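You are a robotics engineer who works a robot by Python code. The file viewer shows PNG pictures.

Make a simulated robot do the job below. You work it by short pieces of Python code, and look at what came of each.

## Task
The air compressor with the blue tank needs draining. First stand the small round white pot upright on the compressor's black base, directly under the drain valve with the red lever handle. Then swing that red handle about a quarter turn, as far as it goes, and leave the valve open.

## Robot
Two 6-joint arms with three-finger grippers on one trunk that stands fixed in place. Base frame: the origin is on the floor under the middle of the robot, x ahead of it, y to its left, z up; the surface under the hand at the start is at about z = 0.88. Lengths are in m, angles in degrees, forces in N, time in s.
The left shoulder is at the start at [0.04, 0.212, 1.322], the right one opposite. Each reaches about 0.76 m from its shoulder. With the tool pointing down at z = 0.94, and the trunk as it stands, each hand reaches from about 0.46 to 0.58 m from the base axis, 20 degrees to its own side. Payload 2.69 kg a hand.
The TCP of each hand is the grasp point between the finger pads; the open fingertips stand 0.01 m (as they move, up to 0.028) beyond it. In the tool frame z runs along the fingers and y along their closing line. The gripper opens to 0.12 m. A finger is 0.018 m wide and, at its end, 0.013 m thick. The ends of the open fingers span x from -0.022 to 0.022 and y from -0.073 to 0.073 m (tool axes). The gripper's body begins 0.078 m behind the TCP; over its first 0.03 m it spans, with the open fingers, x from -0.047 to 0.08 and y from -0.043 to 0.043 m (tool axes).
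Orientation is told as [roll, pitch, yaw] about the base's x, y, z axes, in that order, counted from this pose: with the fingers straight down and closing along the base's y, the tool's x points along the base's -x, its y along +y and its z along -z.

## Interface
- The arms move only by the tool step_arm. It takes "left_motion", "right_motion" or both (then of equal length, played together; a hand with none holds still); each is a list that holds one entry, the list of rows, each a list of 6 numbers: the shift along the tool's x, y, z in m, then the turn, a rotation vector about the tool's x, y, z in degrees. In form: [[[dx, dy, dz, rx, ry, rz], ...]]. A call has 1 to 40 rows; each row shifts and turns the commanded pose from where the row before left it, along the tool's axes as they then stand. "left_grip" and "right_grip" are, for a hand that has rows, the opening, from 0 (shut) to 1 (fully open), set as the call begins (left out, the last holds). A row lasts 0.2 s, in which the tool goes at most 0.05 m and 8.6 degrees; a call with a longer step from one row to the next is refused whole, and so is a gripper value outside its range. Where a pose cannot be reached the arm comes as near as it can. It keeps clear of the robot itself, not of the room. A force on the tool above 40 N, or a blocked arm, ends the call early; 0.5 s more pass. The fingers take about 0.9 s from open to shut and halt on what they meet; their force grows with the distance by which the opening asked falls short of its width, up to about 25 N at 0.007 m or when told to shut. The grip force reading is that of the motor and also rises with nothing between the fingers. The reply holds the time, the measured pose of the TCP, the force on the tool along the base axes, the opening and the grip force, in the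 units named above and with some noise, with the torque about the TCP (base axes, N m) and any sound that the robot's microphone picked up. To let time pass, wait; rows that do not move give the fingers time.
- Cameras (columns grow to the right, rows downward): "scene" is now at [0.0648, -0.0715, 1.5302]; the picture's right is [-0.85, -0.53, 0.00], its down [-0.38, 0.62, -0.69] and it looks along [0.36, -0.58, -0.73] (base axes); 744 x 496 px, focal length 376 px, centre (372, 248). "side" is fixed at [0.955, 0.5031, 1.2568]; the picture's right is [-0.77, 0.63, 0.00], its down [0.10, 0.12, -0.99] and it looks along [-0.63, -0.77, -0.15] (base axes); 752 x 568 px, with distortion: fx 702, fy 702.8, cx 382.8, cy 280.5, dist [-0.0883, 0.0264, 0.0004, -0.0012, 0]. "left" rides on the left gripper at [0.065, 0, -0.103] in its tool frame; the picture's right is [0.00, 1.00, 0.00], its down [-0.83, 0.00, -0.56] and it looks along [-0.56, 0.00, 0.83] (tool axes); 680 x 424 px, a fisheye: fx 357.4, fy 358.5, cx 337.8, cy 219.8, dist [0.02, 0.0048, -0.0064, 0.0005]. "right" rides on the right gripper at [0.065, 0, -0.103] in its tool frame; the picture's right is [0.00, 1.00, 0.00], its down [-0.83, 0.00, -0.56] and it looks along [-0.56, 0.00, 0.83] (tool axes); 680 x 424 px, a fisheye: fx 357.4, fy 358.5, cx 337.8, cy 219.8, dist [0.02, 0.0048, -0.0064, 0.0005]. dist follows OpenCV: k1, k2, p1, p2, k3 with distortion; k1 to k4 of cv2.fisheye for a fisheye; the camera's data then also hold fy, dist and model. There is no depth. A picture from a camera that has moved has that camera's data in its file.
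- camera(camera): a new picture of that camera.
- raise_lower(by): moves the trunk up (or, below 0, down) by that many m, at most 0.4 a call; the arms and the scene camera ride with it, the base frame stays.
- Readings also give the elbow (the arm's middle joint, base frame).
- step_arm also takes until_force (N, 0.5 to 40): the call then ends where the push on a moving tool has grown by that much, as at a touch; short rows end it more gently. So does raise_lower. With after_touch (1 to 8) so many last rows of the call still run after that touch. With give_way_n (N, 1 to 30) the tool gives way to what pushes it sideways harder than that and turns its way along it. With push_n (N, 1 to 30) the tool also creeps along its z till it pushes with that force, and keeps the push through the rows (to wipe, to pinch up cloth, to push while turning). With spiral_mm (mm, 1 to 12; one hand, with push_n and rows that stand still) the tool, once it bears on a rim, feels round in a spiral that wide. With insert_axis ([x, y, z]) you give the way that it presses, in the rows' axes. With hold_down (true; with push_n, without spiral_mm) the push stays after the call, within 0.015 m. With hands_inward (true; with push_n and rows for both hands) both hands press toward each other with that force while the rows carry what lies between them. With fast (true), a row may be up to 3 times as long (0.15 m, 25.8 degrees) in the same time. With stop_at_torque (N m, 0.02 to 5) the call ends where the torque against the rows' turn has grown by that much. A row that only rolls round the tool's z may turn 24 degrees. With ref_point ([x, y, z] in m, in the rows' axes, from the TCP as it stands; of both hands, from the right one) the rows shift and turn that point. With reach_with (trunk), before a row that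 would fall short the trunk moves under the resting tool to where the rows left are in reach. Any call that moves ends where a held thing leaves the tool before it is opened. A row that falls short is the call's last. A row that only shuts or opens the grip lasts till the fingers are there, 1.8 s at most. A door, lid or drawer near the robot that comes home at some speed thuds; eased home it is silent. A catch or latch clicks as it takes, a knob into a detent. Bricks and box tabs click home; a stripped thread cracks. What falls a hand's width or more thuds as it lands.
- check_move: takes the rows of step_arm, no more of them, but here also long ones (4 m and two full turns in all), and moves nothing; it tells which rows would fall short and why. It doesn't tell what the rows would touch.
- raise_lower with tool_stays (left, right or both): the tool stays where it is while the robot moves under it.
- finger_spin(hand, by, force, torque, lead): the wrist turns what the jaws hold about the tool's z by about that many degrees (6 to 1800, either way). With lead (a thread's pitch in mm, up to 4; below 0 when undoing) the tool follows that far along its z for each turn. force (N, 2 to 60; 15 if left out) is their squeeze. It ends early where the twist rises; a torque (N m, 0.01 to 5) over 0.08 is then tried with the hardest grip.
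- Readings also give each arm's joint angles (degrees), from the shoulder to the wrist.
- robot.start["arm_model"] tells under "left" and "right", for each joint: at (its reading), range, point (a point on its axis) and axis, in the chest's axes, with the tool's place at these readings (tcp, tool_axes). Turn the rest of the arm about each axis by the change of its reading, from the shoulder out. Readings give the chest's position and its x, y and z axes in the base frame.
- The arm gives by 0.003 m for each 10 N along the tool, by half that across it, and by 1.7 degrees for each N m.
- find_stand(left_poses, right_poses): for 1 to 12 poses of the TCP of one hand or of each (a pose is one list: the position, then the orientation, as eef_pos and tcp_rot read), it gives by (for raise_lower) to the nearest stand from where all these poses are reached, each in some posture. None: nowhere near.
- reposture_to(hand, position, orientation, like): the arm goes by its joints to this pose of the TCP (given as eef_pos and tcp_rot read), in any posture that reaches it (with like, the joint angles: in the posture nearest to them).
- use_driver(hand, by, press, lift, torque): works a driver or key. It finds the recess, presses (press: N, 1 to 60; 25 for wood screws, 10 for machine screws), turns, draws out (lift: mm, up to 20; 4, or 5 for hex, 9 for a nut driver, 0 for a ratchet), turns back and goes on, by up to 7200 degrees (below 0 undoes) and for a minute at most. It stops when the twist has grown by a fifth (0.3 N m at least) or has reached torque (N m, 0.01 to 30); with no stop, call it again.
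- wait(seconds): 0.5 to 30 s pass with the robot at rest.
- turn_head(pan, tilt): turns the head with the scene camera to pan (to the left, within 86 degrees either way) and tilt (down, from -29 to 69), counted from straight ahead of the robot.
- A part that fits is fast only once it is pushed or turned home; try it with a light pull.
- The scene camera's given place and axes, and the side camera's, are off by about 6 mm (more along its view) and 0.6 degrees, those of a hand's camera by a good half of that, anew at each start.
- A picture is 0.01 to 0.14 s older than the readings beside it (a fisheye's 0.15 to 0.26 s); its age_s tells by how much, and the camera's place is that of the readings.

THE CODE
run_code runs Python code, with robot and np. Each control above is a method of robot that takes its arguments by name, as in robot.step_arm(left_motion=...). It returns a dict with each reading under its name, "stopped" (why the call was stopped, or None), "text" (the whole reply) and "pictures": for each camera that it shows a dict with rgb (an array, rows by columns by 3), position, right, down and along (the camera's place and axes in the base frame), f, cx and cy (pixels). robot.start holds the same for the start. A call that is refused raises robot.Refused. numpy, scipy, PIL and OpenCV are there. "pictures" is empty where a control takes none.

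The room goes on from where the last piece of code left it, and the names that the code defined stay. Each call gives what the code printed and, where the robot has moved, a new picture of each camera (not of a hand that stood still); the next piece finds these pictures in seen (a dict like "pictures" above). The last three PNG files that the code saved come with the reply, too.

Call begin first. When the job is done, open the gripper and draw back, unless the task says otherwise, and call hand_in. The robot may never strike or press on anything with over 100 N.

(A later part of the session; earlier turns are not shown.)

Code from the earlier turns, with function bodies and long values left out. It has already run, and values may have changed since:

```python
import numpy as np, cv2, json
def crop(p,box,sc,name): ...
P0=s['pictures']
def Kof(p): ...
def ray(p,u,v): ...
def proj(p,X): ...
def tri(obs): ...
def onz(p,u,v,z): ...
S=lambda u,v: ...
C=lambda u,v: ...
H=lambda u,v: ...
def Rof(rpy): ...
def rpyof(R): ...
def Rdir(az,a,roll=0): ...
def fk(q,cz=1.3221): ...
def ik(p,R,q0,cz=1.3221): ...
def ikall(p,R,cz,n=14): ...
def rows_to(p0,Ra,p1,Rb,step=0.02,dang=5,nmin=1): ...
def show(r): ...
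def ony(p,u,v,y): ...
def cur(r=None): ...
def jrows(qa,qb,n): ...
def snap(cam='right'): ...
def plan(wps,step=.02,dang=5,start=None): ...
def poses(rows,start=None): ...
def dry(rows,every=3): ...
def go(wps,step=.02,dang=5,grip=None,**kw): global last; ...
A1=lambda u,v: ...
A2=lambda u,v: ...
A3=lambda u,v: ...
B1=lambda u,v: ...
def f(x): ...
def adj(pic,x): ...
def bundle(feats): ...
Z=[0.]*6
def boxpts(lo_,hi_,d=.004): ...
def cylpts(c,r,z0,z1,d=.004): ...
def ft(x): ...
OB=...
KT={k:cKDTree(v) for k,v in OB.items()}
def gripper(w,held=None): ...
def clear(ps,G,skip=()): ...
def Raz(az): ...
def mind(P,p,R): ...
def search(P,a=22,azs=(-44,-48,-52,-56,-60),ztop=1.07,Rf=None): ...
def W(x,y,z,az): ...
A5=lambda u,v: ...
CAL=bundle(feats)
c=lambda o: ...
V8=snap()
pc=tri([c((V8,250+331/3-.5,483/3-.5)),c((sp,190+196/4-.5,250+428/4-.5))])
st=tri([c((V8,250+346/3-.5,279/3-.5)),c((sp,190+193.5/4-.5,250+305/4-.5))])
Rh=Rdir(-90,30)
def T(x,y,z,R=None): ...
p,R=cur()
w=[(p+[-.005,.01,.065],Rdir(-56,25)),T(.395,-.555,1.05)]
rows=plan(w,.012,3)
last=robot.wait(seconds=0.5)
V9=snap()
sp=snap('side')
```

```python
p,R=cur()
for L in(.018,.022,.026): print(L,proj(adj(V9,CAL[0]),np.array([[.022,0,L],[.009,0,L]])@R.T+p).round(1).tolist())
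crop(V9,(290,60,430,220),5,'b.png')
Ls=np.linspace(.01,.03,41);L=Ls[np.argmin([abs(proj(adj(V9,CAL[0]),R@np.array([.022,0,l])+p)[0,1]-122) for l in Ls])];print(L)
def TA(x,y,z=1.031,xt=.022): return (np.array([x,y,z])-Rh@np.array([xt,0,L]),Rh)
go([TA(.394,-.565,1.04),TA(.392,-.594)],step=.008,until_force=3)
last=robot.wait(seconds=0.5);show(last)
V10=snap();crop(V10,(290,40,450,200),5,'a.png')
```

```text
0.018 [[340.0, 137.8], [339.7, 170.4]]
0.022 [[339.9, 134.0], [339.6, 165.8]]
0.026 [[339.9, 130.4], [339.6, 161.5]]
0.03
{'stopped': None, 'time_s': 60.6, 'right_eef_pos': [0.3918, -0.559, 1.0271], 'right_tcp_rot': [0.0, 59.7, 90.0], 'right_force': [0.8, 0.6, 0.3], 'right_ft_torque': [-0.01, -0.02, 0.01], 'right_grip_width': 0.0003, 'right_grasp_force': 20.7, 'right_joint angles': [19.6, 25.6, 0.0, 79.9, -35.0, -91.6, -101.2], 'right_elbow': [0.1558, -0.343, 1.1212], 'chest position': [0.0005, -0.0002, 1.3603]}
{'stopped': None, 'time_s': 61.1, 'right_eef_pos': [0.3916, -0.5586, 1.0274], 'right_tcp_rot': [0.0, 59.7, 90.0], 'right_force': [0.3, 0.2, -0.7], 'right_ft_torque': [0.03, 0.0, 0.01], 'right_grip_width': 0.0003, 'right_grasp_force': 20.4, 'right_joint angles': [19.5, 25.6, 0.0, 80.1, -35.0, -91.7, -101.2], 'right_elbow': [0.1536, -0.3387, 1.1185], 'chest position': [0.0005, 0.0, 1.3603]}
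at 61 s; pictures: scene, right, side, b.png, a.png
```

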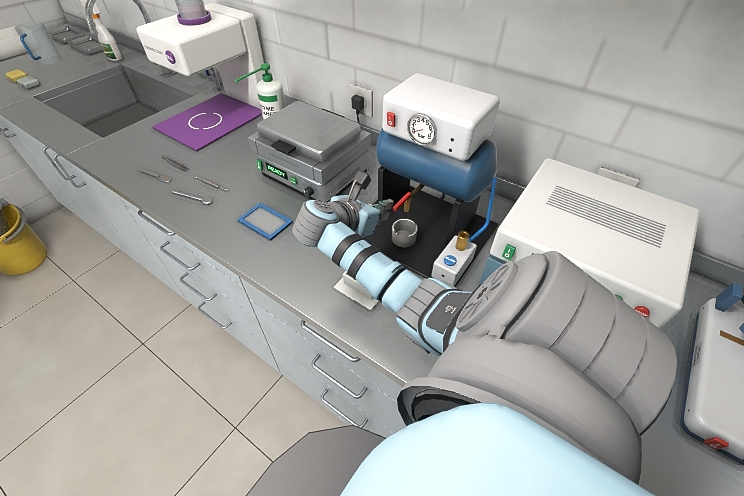

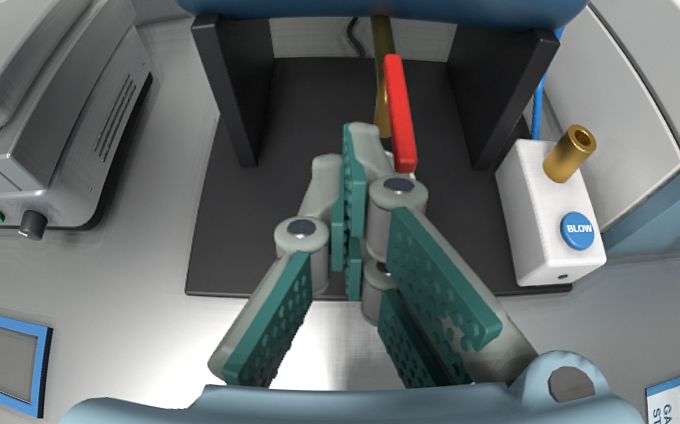

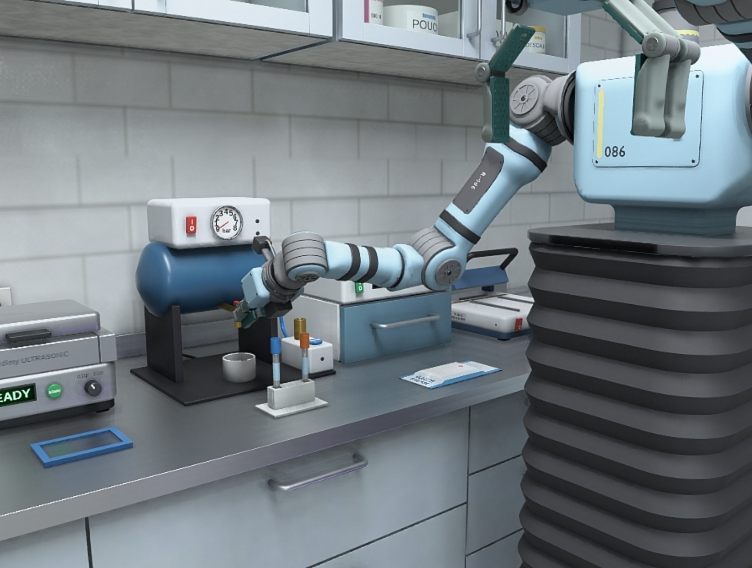

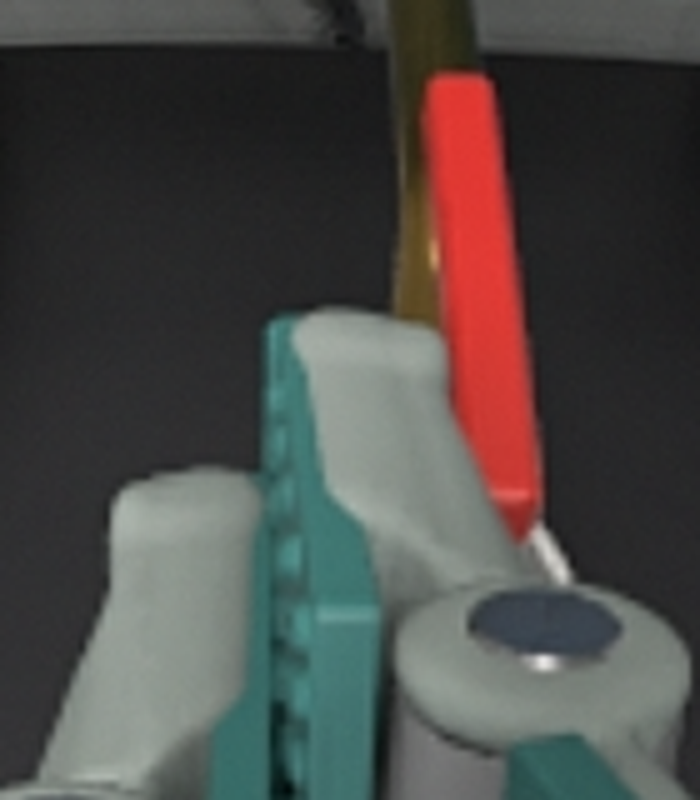

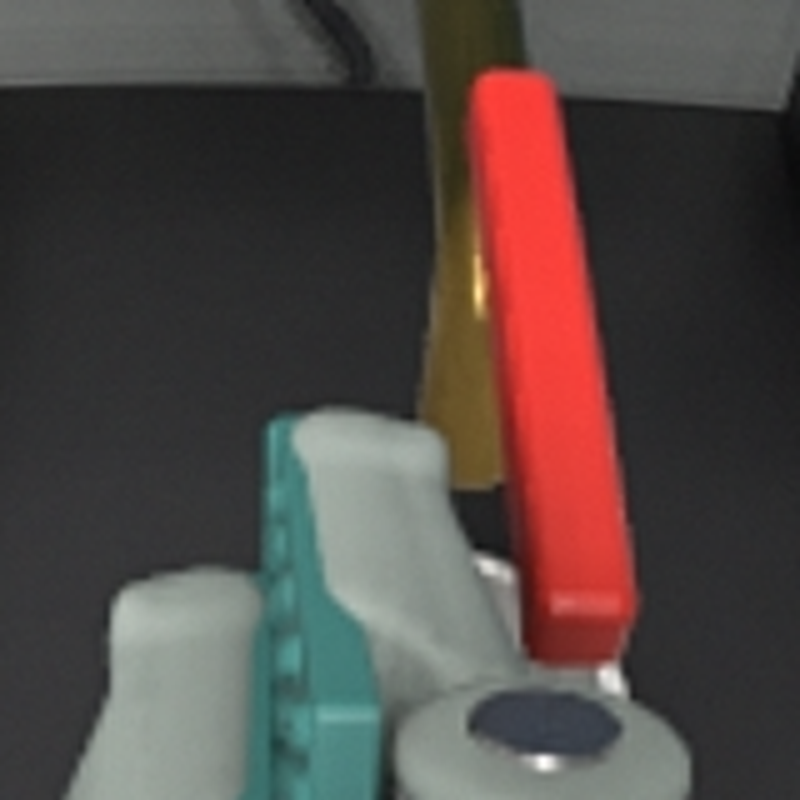

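```python
L=.027
p,R=cur()
go([(p+[-.014,-.001,0],R)],step=.002,until_force=6)
last=robot.wait(seconds=0.5);show(last)
V11=snap();crop(V11,(290,40,450,200),5,'a.png')
```

```text
{'stopped': None, 'time_s': 63.2, 'right_eef_pos': [0.3784, -0.56, 1.028], 'right_tcp_rot': [0.0, 59.7, 90.0], 'right_force': [0.4, 0.1, 1.6], 'right_ft_torque': [-0.01, 0.0, 0.08], 'right_grip_width': 0.0003, 'right_grasp_force': 21.1, 'right_joint angles': [16.2, 27.0, 0.0, 84.3, -33.4, -93.4, -100.9], 'right_elbow': [0.1406, -0.3459, 1.1163], 'chest position': [0.0008, 0.0001, 1.3603]}
{'stopped': None, 'time_s': 63.7, 'right_eef_pos': [0.3783, -0.5599, 1.0278], 'right_tcp_rot': [0.0, 59.7, 90.1], 'right_force': [0.7, -0.4, 0.7], 'right_ft_torque': [-0.02, 0.0, 0.04], 'right_grip_width': 0.0003, 'right_grasp_force': 20.7, 'right_joint angles': [16.2, 27.0, 0.0, 84.3, -33.4, -93.4, -100.9], 'right_elbow': [0.1406, -0.3459, 1.1163], 'chest position': [0.0007, 0.0, 1.3603]}
at 64 s; pictures: scene, right, side, a.png
```

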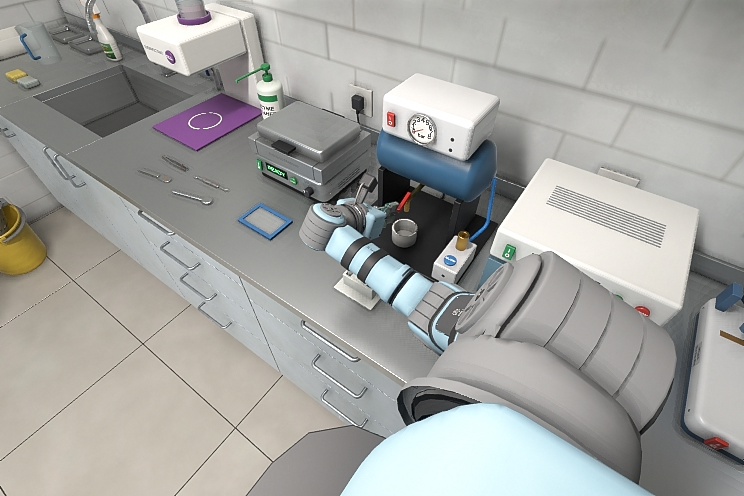

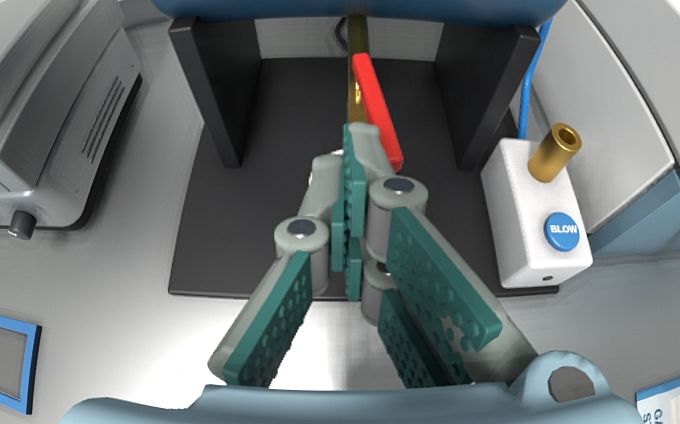

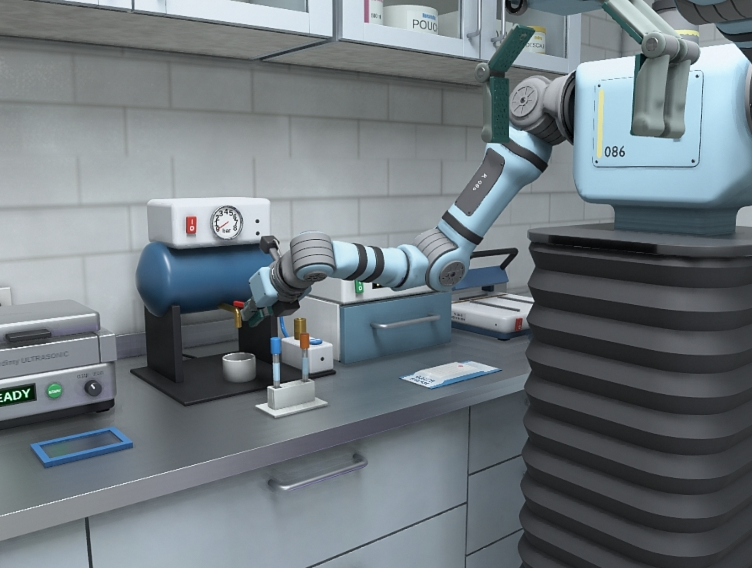

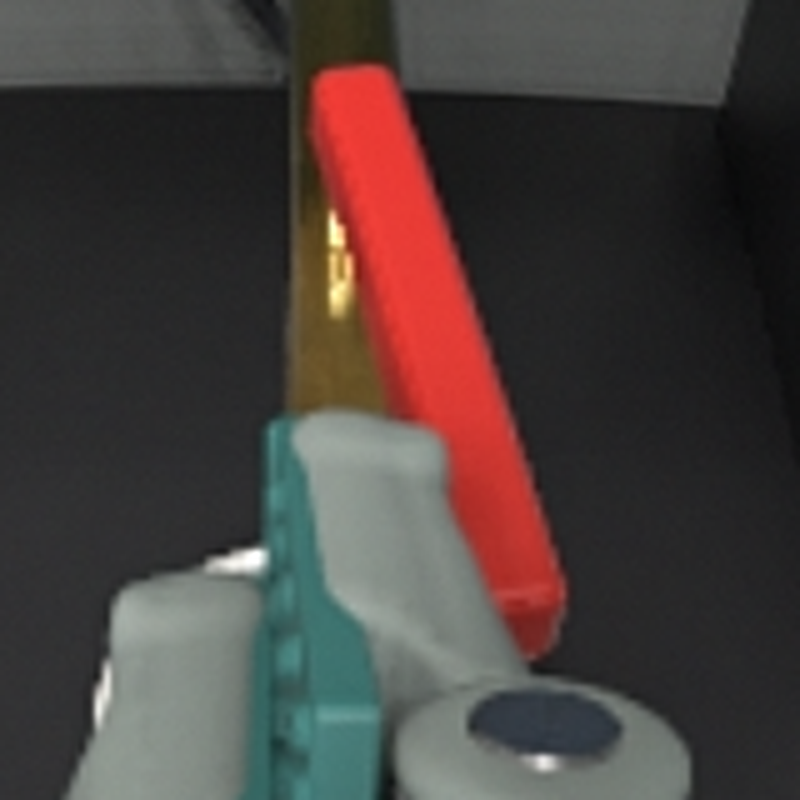

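```python
def hang(pic,z=1.0325):
    im=pic['rgb'].astype(int);m=(im[...,0]>150)&(im[...,1]<100)&(im[...,2]<100)&(im[...,0]-im[...,1]>110)
    v,u=np.nonzero(m);a=adj(pic,CAL[{'fisheye':0,'radial':1,None:2}[pic.get('model')]])
    P=np.array([onz(a,x,y,z) for x,y in zip(u,v)])[:,:2];P=P[np.linalg.norm(P-[.369,-.634],axis=1)<.075]
    mu=P.mean(0);d=np.linalg.svd(P-mu,full_matrices=False)[2][0]
    if d@(mu-[.369,-.634])<0:d=-d
    t=(P-mu)@d
    return round(float(np.degrees(np.arctan2(-d[0],d[1]))),1),mu+d*np.percentile(t,.5),mu+d*np.percentile(t,99.5)
print(hang(V9),hang(V10),hang(V11))
for pic,pts in((V10,[(513,72),(590,598)]),(V11,[(354,68),(527,592)])):
    print([onz(*c((pic,290+u/5-.5,40+v/5-.5)),1.0325) for u,v in pts])
PV=np.array([.369,-.635])
def arc(th,r=.044,z=1.0285):
    t=np.radians(th);d=np.array([-np.sin(t),np.cos(t)]);n=np.array([np.cos(t),np.sin(t)])
    cx,cy=PV+r*d+n*.004
    return TA(cx+.012,cy,z)
print(arc(10)[0],cur()[0])
w=[arc(t) for t in range(14,56,4)]
go(w,step=.004,until_force=7)
last=robot.wait(seconds=0.5);show(last)
V12=snap();crop(V12,(240,40,460,220),4,'a.png');print(hang(V12))
```

```text
(0.8, array([ 0.3699, -0.6392]), array([ 0.369, -0.578])) (0.5, array([ 0.3708, -0.636 ]), array([ 0.3703, -0.5746])) (10.9, array([ 0.3719, -0.6359]), array([ 0.3604, -0.5763]))
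[array([ 0.3703, -0.637 ,  1.0325]), array([ 0.37  , -0.5759,  1.0325])]
[array([ 0.3707, -0.6371,  1.0325]), array([ 0.3601, -0.5768,  1.0325])]
[ 0.3773 -0.5566  1.0229] [ 0.3783 -0.5599  1.0278]
{'stopped': None, 'time_s': 66.6, 'right_eef_pos': [0.348, -0.5712, 1.0215], 'right_tcp_rot': [-0.5, 60.2, 89.5], 'right_force': [0.7, 0.8, 1.4], 'right_ft_torque': [-0.03, 0.03, 0.06], 'right_grip_width': 0.0003, 'right_grasp_force': 20.7, 'right_joint angles': [9.2, 31.4, 0.0, 90.0, -29.0, -94.4, -97.7], 'right_elbow': [0.1062, -0.3639, 1.1166], 'chest position': [0.0007, 0.0001, 1.3603]}
{'stopped': None, 'time_s': 67.5, 'right_eef_pos': [0.3479, -0.5712, 1.0214], 'right_tcp_rot': [-0.5, 60.2, 89.5], 'right_force': [0.9, 0.3, 0.0], 'right_ft_torque': [-0.02, 0.03, -0.02], 'right_grip_width': 0.0003, 'right_grasp_force': 20.6, 'right_joint angles': [9.2, 31.4, 0.0, 90.0, -29.0, -94.4, -97.7], 'right_elbow': [0.1062, -0.3639, 1.1166], 'chest position': [0.0007, 0.0002, 1.3603]}
(55.0, array([ 0.3753, -0.6332]), array([ 0.3251, -0.598 ]))
at 68 s; pictures: scene, right, side, a.png
```

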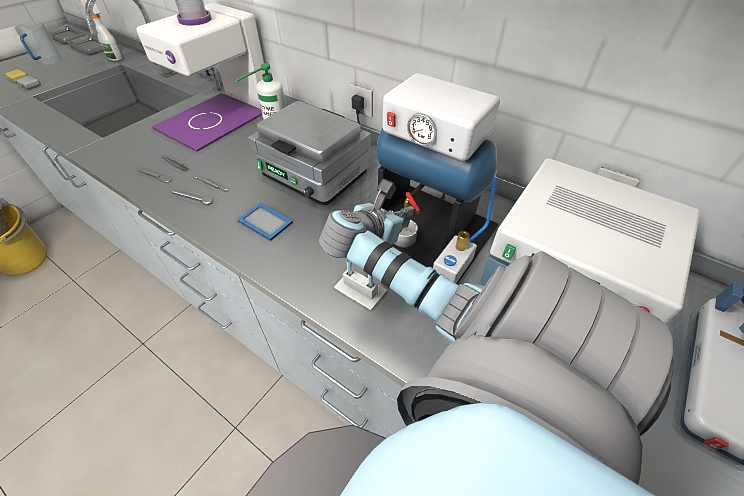

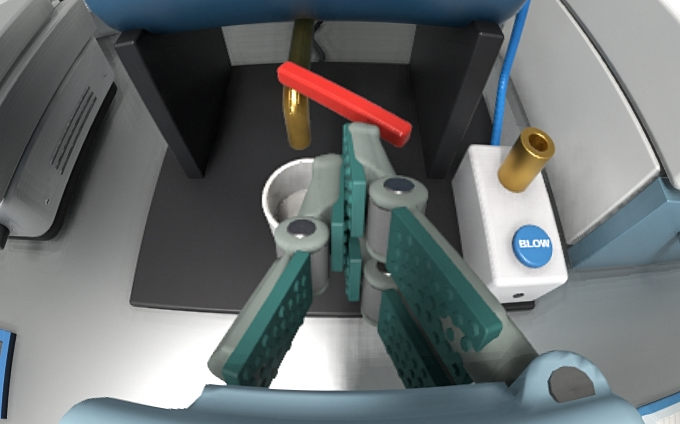

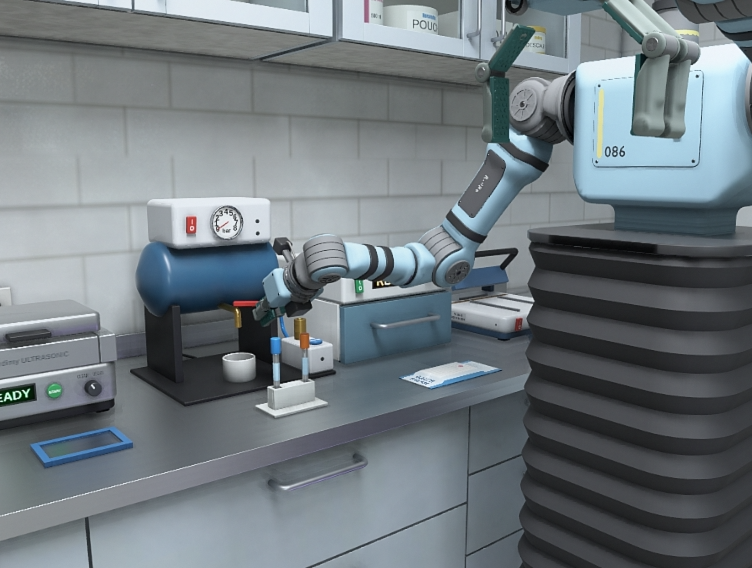

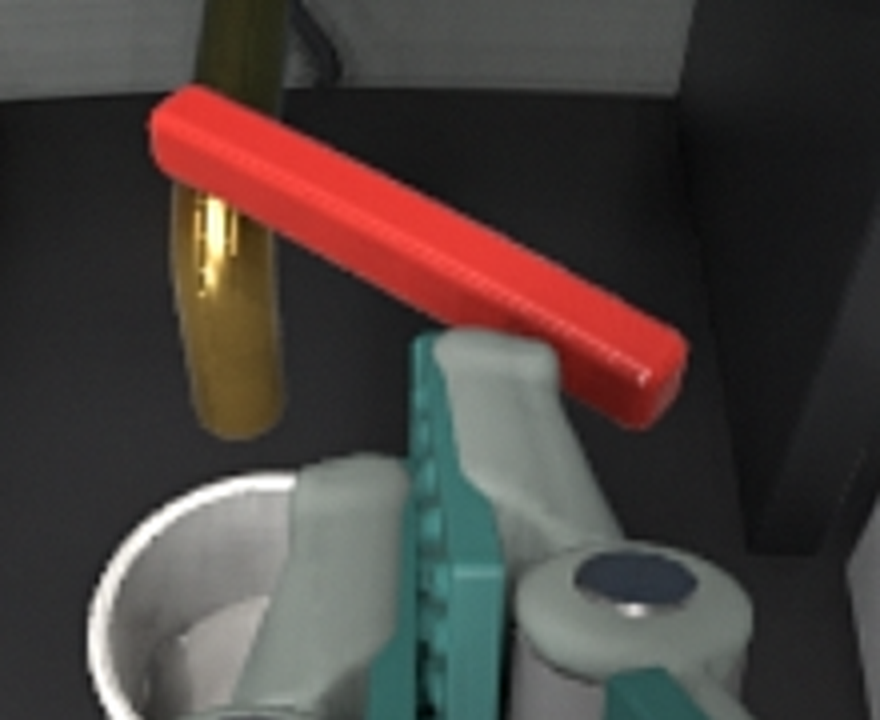

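```python
PV=np.array([.3685,-.634])
w=[arc(t,r=.046,z=1.029) for t in np.arange(58,104,2.5)]
go(w,step=.003,until_force=5)
last=robot.wait(seconds=0.5);show(last)
V13=snap();crop(V13,(220,40,440,220),4,'a.png');print(hang(V13))
```

```text
{'stopped': "stopped in row 14 (right hand): the force on the tool changed by as much as was asked; the commanded pose now lies on the row's line, as far along as the tool got", 'time_s': 76.6, 'right_eef_pos': [0.3355, -0.5869, 1.0253], 'right_tcp_rot': [1.0, 60.1, 90.8], 'right_force': [0.5, 1.5, 1.4], 'right_ft_torque': [-0.04, 0.0, 0.0], 'right_grip_width': 0.0003, 'right_grasp_force': 20.0, 'right_joint angles': [6.9, 35.6, 0.0, 90.8, -24.7, -94.4, -96.7], 'right_elbow': [0.095, -0.3831, 1.1285], 'chest position': [-0.0004, -0.0003, 1.3605]}
{'stopped': None, 'time_s': 77.5, 'right_eef_pos': [0.3354, -0.5867, 1.0253], 'right_tcp_rot': [1.0, 60.1, 90.8], 'right_force': [0.9, 1.5, -0.5], 'right_ft_torque': [-0.03, 0.01, 0.0], 'right_grip_width': 0.0003, 'right_grasp_force': 20.2, 'right_joint angles': [6.7, 35.7, 0.0, 91.0, -24.5, -94.4, -96.6], 'right_elbow': [0.0958, -0.3827, 1.1293], 'chest position': [0.0001, -0.0001, 1.3605]}
(83.3, array([ 0.3755, -0.6292]), array([ 0.3147, -0.6221]))
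at 78 s; pictures: scene, right, side, a.png
```

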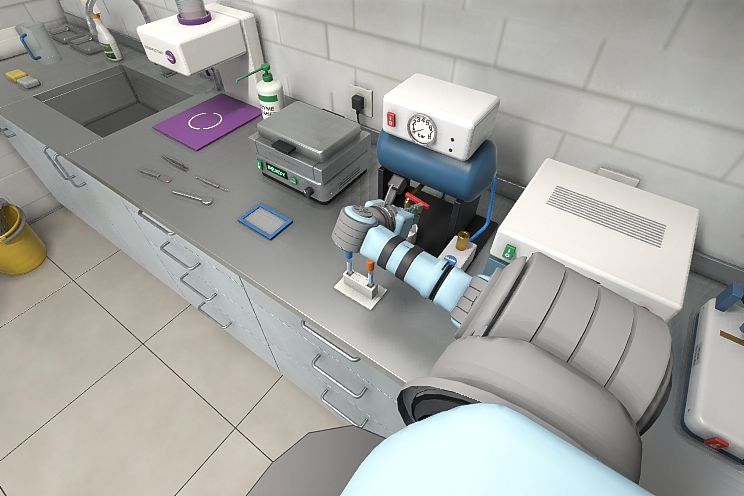

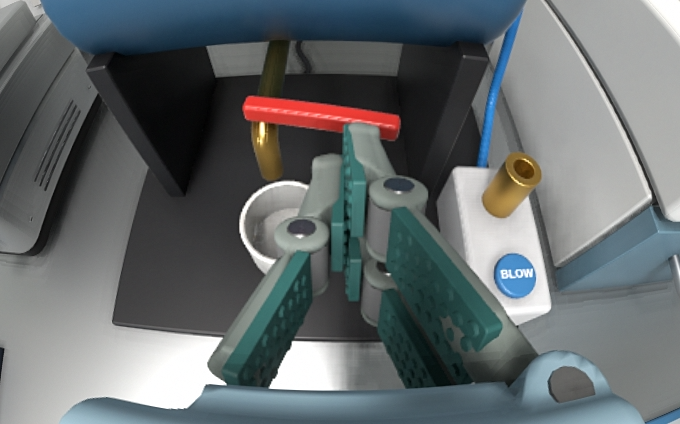

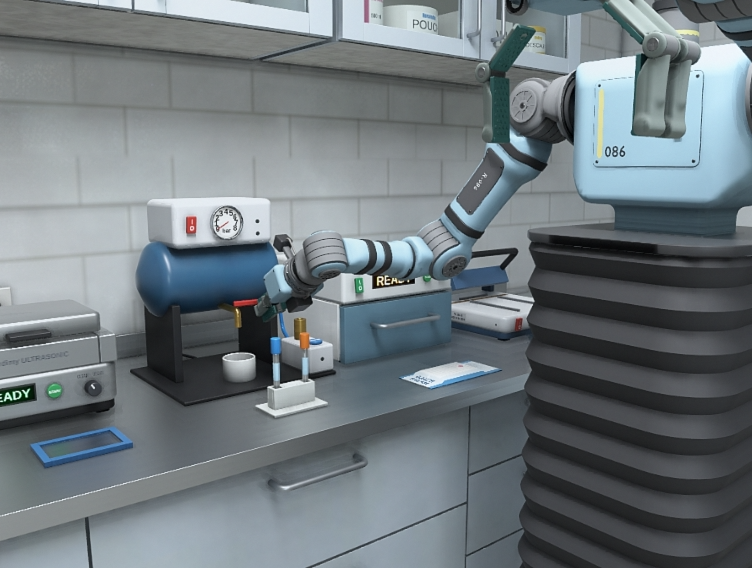

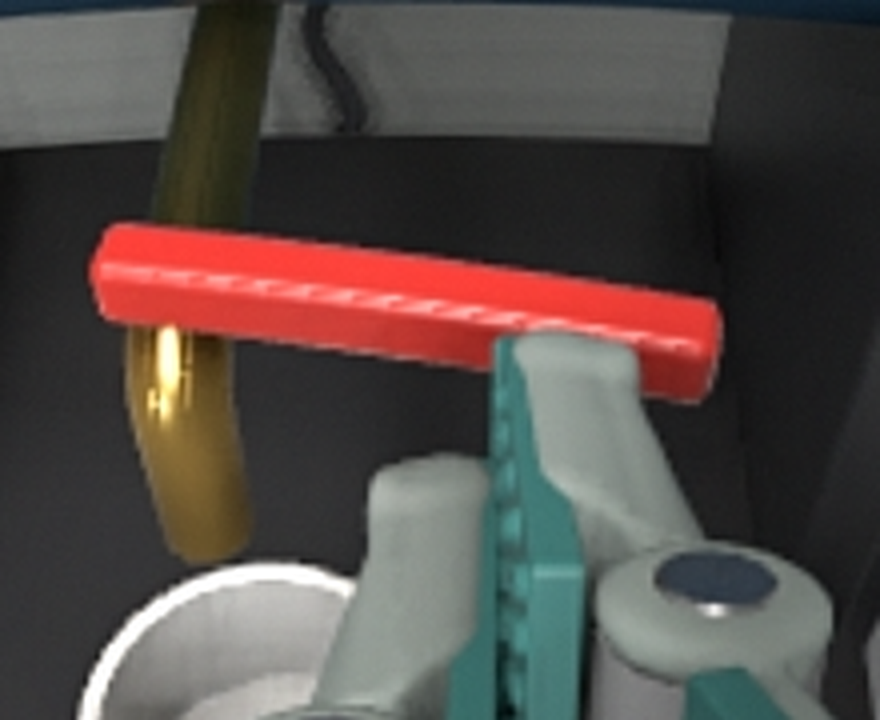

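```python
p,R=cur()
go([(p+[0,-.009,0],R)],step=.001,until_force=8)
last=robot.wait(seconds=0.5);show(last)
V14=snap();crop(V14,(220,40,440,220),4,'a.png');print(hang(V14))
```

```text
{'stopped': "stopped in row 8 (right hand): the force on the tool changed by as much as was asked; the commanded pose now lies on the row's line, as far along as the tool got", 'time_s': 85.3, 'right_eef_pos': [0.3358, -0.5873, 1.0252], 'right_tcp_rot': [0.9, 60.1, 90.9], 'right_force': [0.3, 3.4, 0.0], 'right_ft_torque': [-0.06, -0.01, -0.01], 'right_grip_width': 0.0003, 'right_grasp_force': 20.5, 'right_joint angles': [6.9, 35.6, 0.0, 90.4, -24.7, -94.1, -96.6], 'right_elbow': [0.093, -0.383, 1.1281], 'chest position': [0.0008, 0.0007, 1.3593]}
{'stopped': None, 'time_s': 86.2, 'right_eef_pos': [0.3358, -0.5873, 1.0252], 'right_tcp_rot': [1.0, 60.1, 90.9], 'right_force': [1.3, 2.6, 2.1], 'right_ft_torque': [-0.06, 0.0, -0.03], 'right_grip_width': 0.0003, 'right_grasp_force': 20.1, 'right_joint angles': [6.9, 35.6, 0.0, 90.5, -24.7, -94.1, -96.6], 'right_elbow': [0.093, -0.383, 1.1281], 'chest position': [0.001, 0.0007, 1.3593]}
(83.5, array([ 0.3756, -0.6297]), array([ 0.3149, -0.6228]))
at 87 s; pictures: scene, side, a.png
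```

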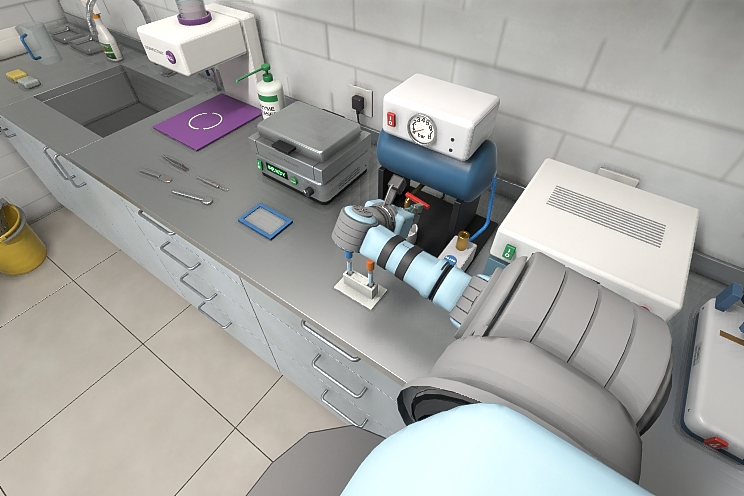

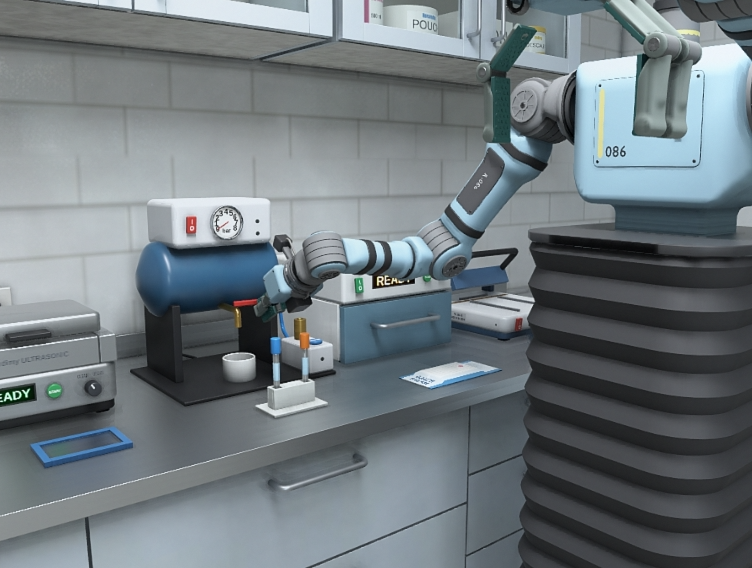

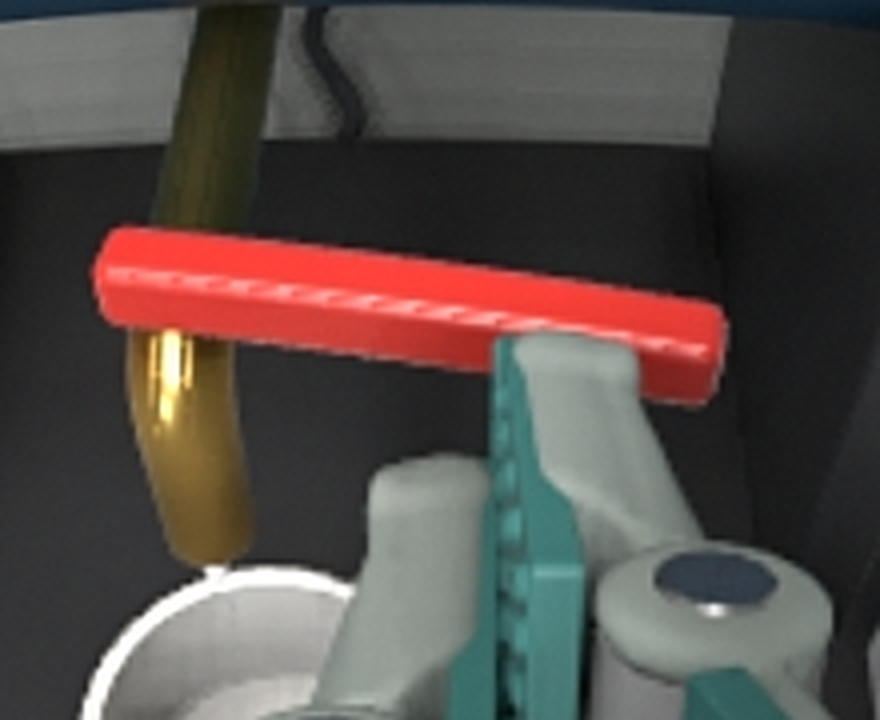

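```python
p,R=cur()
w=[(p+[0,.025,.004],R),(p+[-.005,.06,.035],Rdir(-80,26))]
rows=plan(w,.01,3);print(clear(poses(rows),gripper(0.),skip=('handle',)))
go(w,.01,3)
last=robot.step_arm(right_motion=[[Z]*5],right_grip=1.0);show(last)
last=robot.wait(seconds=5);show(last)
V15=snap();crop(V15,(220,20,440,240),4,'a.png');print(hang(V15))
sp=snap('side');crop(sp,(190,270,330,410),6,'b.png')
```

```text
{'spout': (0.025, 'fing', 0), 'zmin': (0.994, 'fing', 0), 'tubes': (0.029, 'body', 2)}
{'stopped': None, 'time_s': 93.9, 'right_eef_pos': [0.3282, -0.5295, 1.0594], 'right_tcp_rot': [-0.5, 63.7, 99.5], 'right_force': [-0.5, -0.1, 0.8], 'right_ft_torque': [0.02, 0.01, 0.0], 'right_grip_width': 0.0003, 'right_grasp_force': 20.7, 'right_joint angles': [-1.6, 32.0, 0.0, 111.6, -31.5, -98.7, -104.1], 'right_elbow': [0.0617, -0.3687, 1.1106], 'chest position': [0.0008, -0.0005, 1.3599]}
{'stopped': None, 'time_s': 96.2, 'right_eef_pos': [0.3294, -0.529, 1.0595], 'right_tcp_rot': [-0.7, 64.1, 99.2], 'right_force': [-0.2, -0.1, 0.2], 'right_ft_torque': [-0.01, 0.02, -0.01], 'right_grip_width': 0.1192, 'right_grasp_force': 0.0, 'right_joint angles': [-1.4, 31.6, 0.0, 111.3, -32.3, -98.4, -104.1], 'right_elbow': [0.0646, -0.3625, 1.1088], 'chest position': [0.0012, -0.0005, 1.3599]}
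{'stopped': None, 'time_s': 101.6, 'right_eef_pos': [0.3294, -0.529, 1.0595], 'right_tcp_rot': [-0.7, 64.1, 99.2], 'right_force': [0.7, -0.1, -0.6], 'right_ft_torque': [-0.01, 0.04, 0.02], 'right_grip_width': 0.1192, 'right_grasp_force': 0.0, 'right_joint angles': [-1.4, 31.6, 0.0, 111.3, -32.3, -98.4, -104.1], 'right_elbow': [0.0646, -0.3625, 1.1088], 'chest position': [0.0012, -0.0005, 1.3599]}
(79.1, array([ 0.3751, -0.6295]), array([ 0.3155, -0.618 ]))
at 102 s; pictures: scene, right, side, a.png, b.png
```

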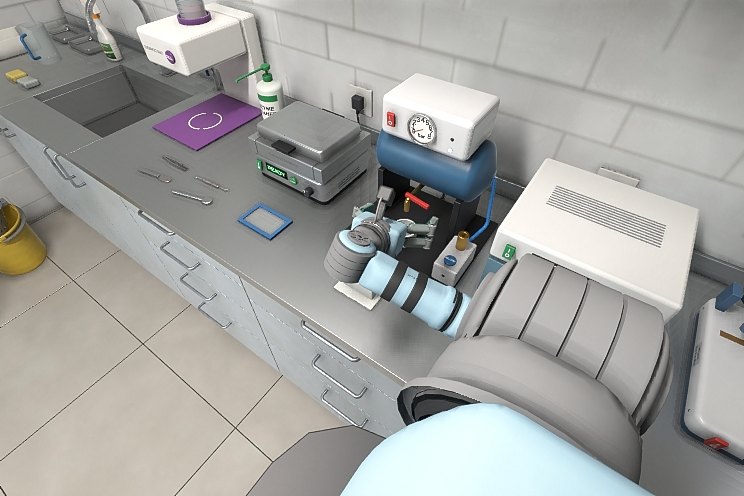

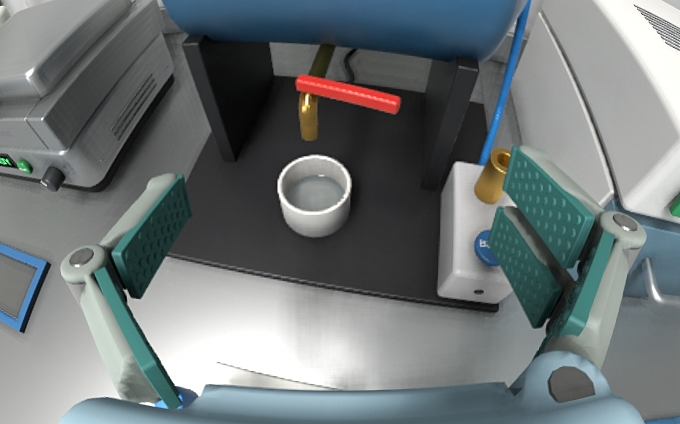

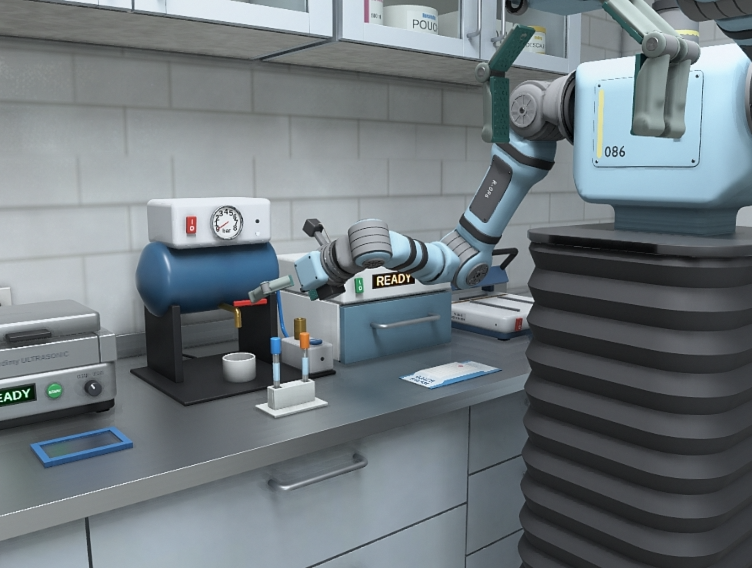

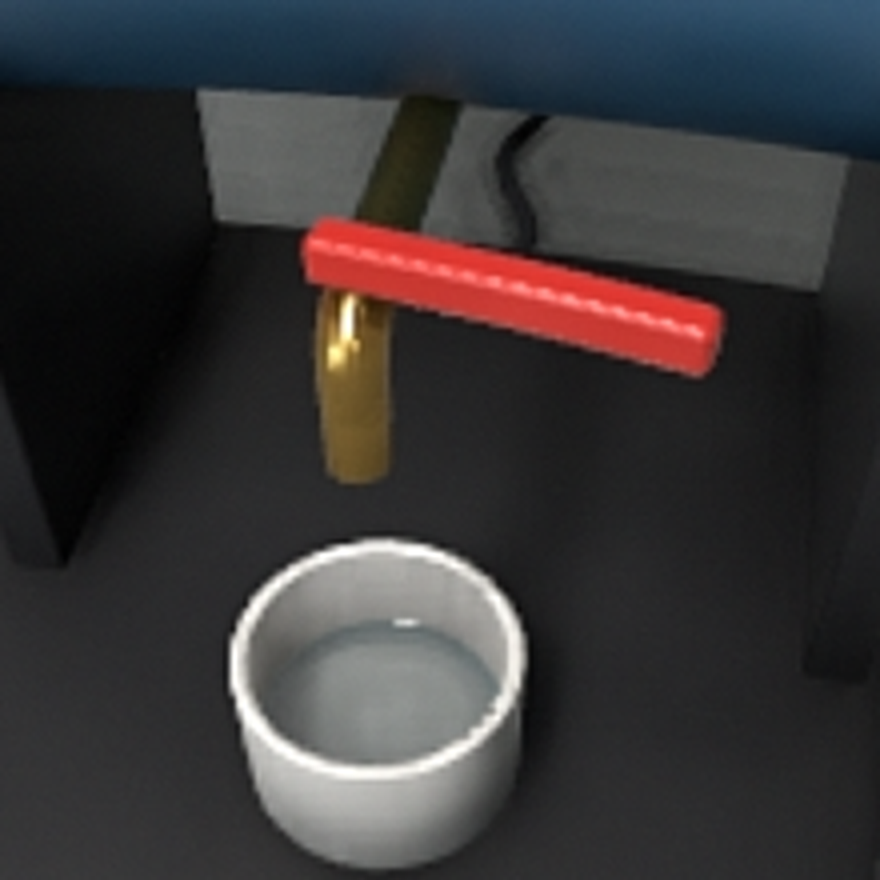

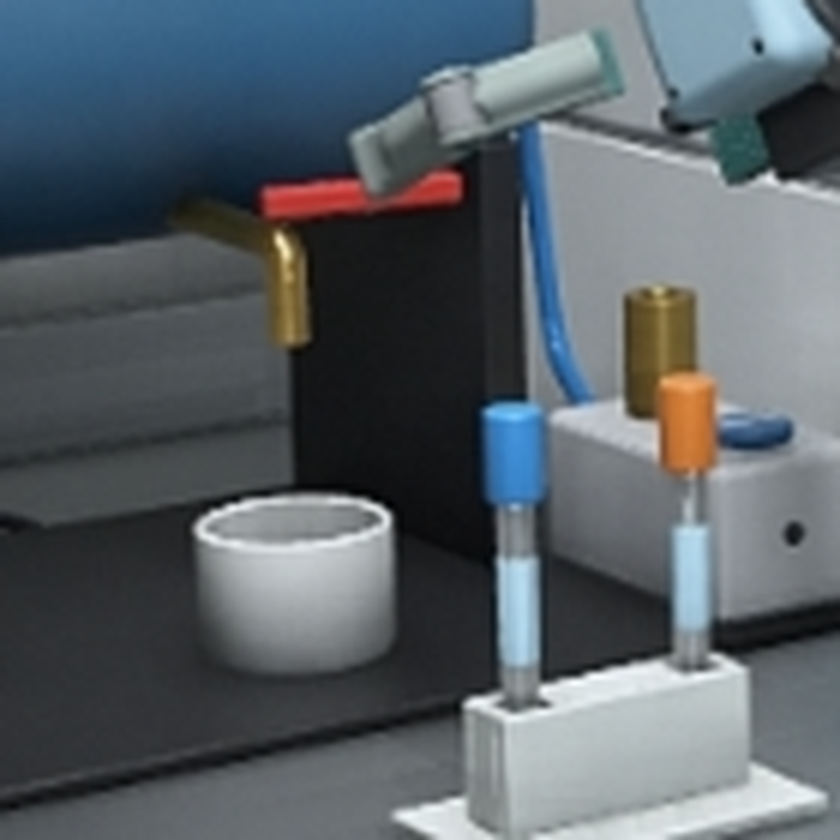

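```python
def ang(pic,off,a,b,z=1.033):
    A=onz(*c((pic,off[0]+a[0]/4-.5,off[1]+a[1]/4-.5)),z);B=onz(*c((pic,off[0]+b[0]/4-.5,off[1]+b[1]/4-.5)),z);d=B-A
    return round(float(np.degrees(np.arctan2(-d[0],d[1]))),1),round(float(np.linalg.norm(d)),4)
print(ang(V14,(220,40),(120,229),(722,306)),ang(V14,(220,40),(105,273),(705,351)))
print(ang(V15,(220,20),(322,219),(720,307)),ang(V15,(220,20),(308,243),(705,333)))
print(hang(snap('scene')))
last=robot.wait(seconds=15);show(last)
V16=snap();print(hang(V16));sc=snap('scene');print(hang(sc));crop(sc,(370,90,490,250),6,'a.png')
sp=snap('side');crop(sp,(130,190,290,340),6,'b.png')
```

```text
(80.2, 0.0613) (80.3, 0.0596)
(80.5, 0.061) (80.3, 0.0598)
(79.2, array([ 0.3713, -0.6305]), array([ 0.314 , -0.6196]))
{'stopped': None, 'time_s': 116.6, 'right_eef_pos': [0.3294, -0.529, 1.0595], 'right_tcp_rot': [-0.7, 64.1, 99.2], 'right_force': [0.0, 0.3, 0.6], 'right_ft_torque': [0.05, -0.03, 0.01], 'right_grip_width': 0.1192, 'right_grasp_force': 0.0, 'right_joint angles': [-1.4, 31.6, 0.0, 111.3, -32.3, -98.4, -104.1], 'right_elbow': [0.0646, -0.3625, 1.1088], 'chest position': [0.0012, -0.0005, 1.3599]}
(79.1, array([ 0.3753, -0.6295]), array([ 0.3152, -0.6179]))
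(79.2, array([ 0.3713, -0.6305]), array([ 0.314 , -0.6196]))
at 117 s; pictures: scene, side, a.png, b.png
```

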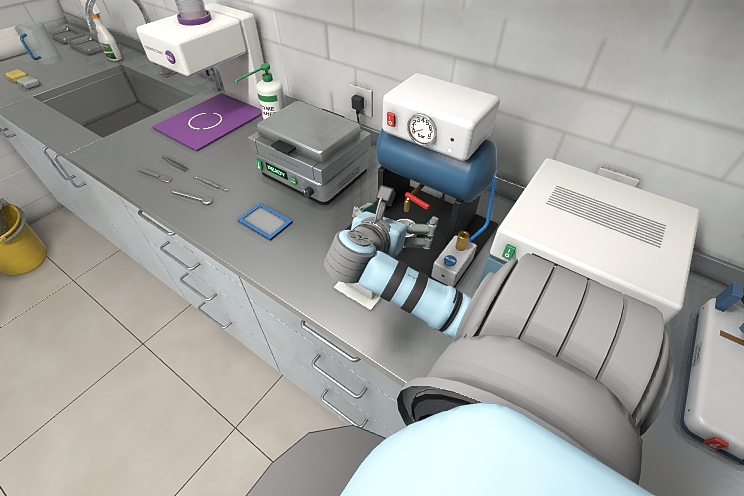

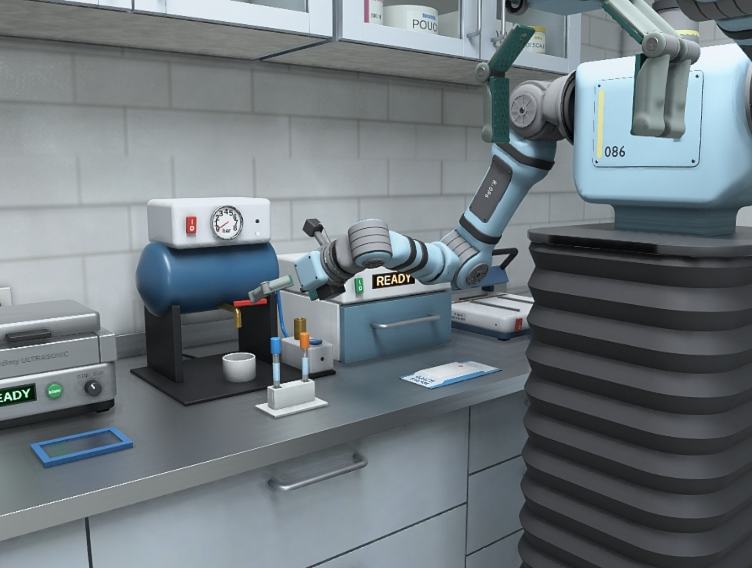

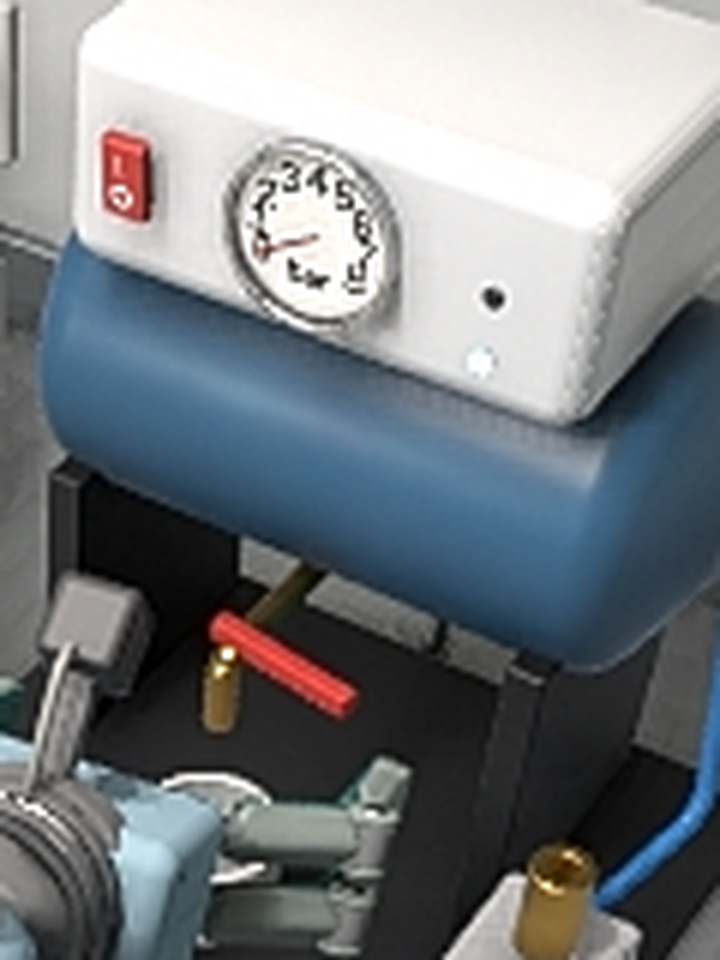

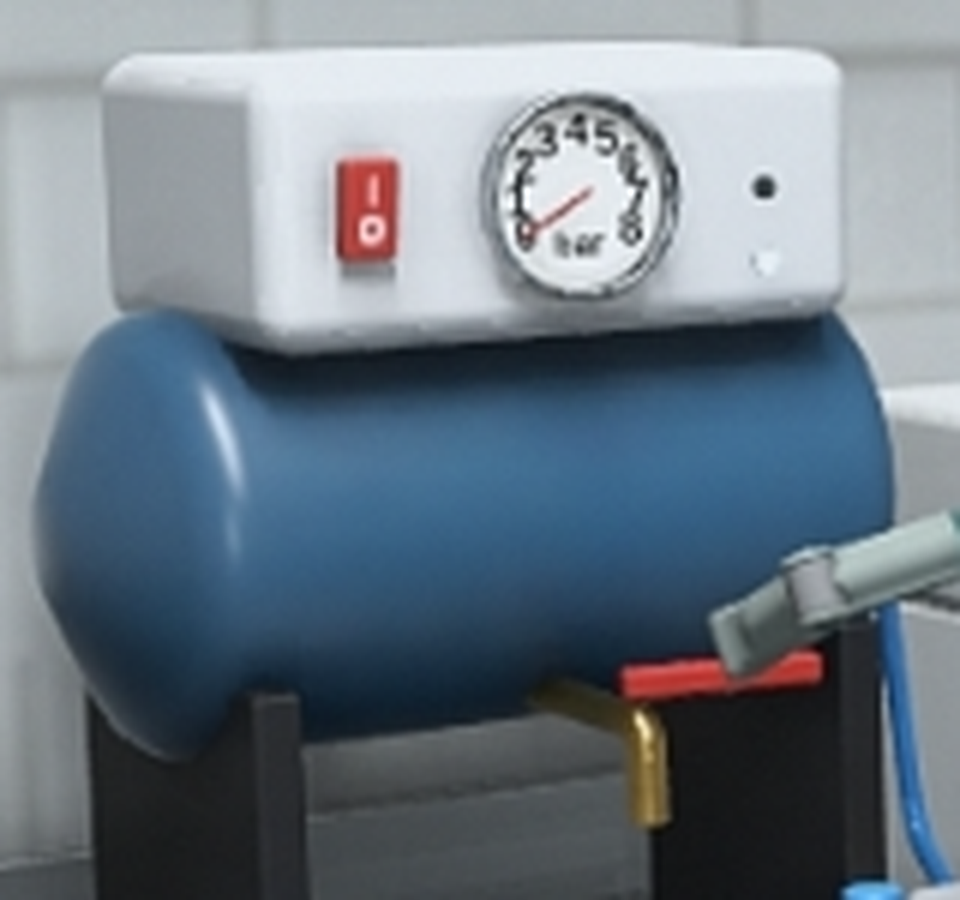

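```python
p,R=cur()
w=[(p+[.02,.04,.05],Rdir(-70,22)),(np.array([.50,-.33,1.16]),Rdir(-30,20))]
rows=plan(w,.02,4);dry(rows);print(clear(poses(rows),gripper(.12),skip=('handle',)))
go(w,.02,4)
last=robot.wait(seconds=2);show(last)
sc=snap('scene');print(hang(sc));crop(sc,(320,160,500,320),5,'a.png')
sp=snap('side');crop(sp,(120,180,360,460),4,'b.png')
for n,(u0,v0,u1,v1) in {'rack':(250,330,335,420),'frame':(20,420,140,470),'base':(125,360,200,410)}.items():
    a=cv2.cvtColor(P0['side']['rgb'][v0:v1,u0:u1],cv2.COLOR_RGB2GRAY).astype(np.float32);b=cv2.cvtColor(sp['rgb'][v0:v1,u0:u1],cv2.COLOR_RGB2GRAY).astype(np.float32)
    print(n,cv2.phaseCorrelate(a,b))
```

```text
0 [ 0.334 -0.519  1.072] [  -1.   31.    0.  114.  -34.  -98. -107.] elb [ 0.061 -0.361  1.107] wr [ 0.291 -0.324  1.165] 0.0
3 [ 0.349 -0.489  1.11 ] [  -1.   27.    0.  123.  -38.  -97. -118.] elb [ 0.063 -0.346  1.099] wr [ 0.28  -0.297  1.192] 0.0
6 [ 0.387 -0.449  1.122] [   2.   20.    0.  125.  -39.  -90. -128.] elb [ 0.078 -0.31   1.085] wr [ 0.284 -0.272  1.203] 0.0
9 [ 0.425 -0.41   1.135] [   6.   13.    0.  126.  -37.  -83. -138.] elb [ 0.095 -0.279  1.079] wr [ 0.292 -0.252  1.214] 0.0
12 [ 0.462 -0.37   1.147] [   9.    8.    0.  125.  -33.  -77. -148.] elb [ 0.114 -0.253  1.078] wr [ 0.304 -0.237  1.225] 0.0
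15 [ 0.5  -0.33  1.16] [  14.    4.    0.  123.  -27.  -73. -156.] elb [ 0.135 -0.234  1.083] wr [ 0.321 -0.226  1.235] 0.0
{'zmin': (1.04, 'fing', 0)}
{'stopped': None, 'time_s': 120.3, 'right_eef_pos': [0.4999, -0.3303, 1.1614], 'right_tcp_rot': [0.0, 69.7, 150.1], 'right_force': [1.1, -0.6, -0.6], 'right_ft_torque': [0.01, 0.0, -0.02], 'right_grip_width': 0.1192, 'right_grasp_force': 0.0, 'right_joint angles': [13.9, 4.6, 0.0, 122.9, -26.2, -73.4, -156.7], 'right_elbow': [0.1373, -0.2373, 1.0805], 'chest position': [0.0012, -0.0004, 1.3599]}
{'stopped': None, 'time_s': 122.3, 'right_eef_pos': [0.4998, -0.3306, 1.1614], 'right_tcp_rot': [-0.1, 69.7, 150.0], 'right_force': [0.1, 0.5, 0.1], 'right_ft_torque': [-0.01, -0.01, 0.0], 'right_grip_width': 0.1192, 'right_grasp_force': 0.0, 'right_joint angles': [13.8, 4.7, 0.0, 122.9, -26.1, -73.4, -156.6], 'right_elbow': [0.1373, -0.2373, 1.0805], 'chest position': [0.0012, -0.0004, 1.3599]}
(79.2, array([ 0.3712, -0.6306]), array([ 0.3139, -0.6197]))
rack ((-0.005583956000172918, -0.009491278482869347), 0.9103616123434938)
frame ((0.01329895982087237, -0.030750584865511854), 1.0036945691903432)
base ((0.5493449309572114, -0.005909468392101047), 0.9623829597473145)
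at 122 s; pictures: scene, right, side, a.png, b.png
```

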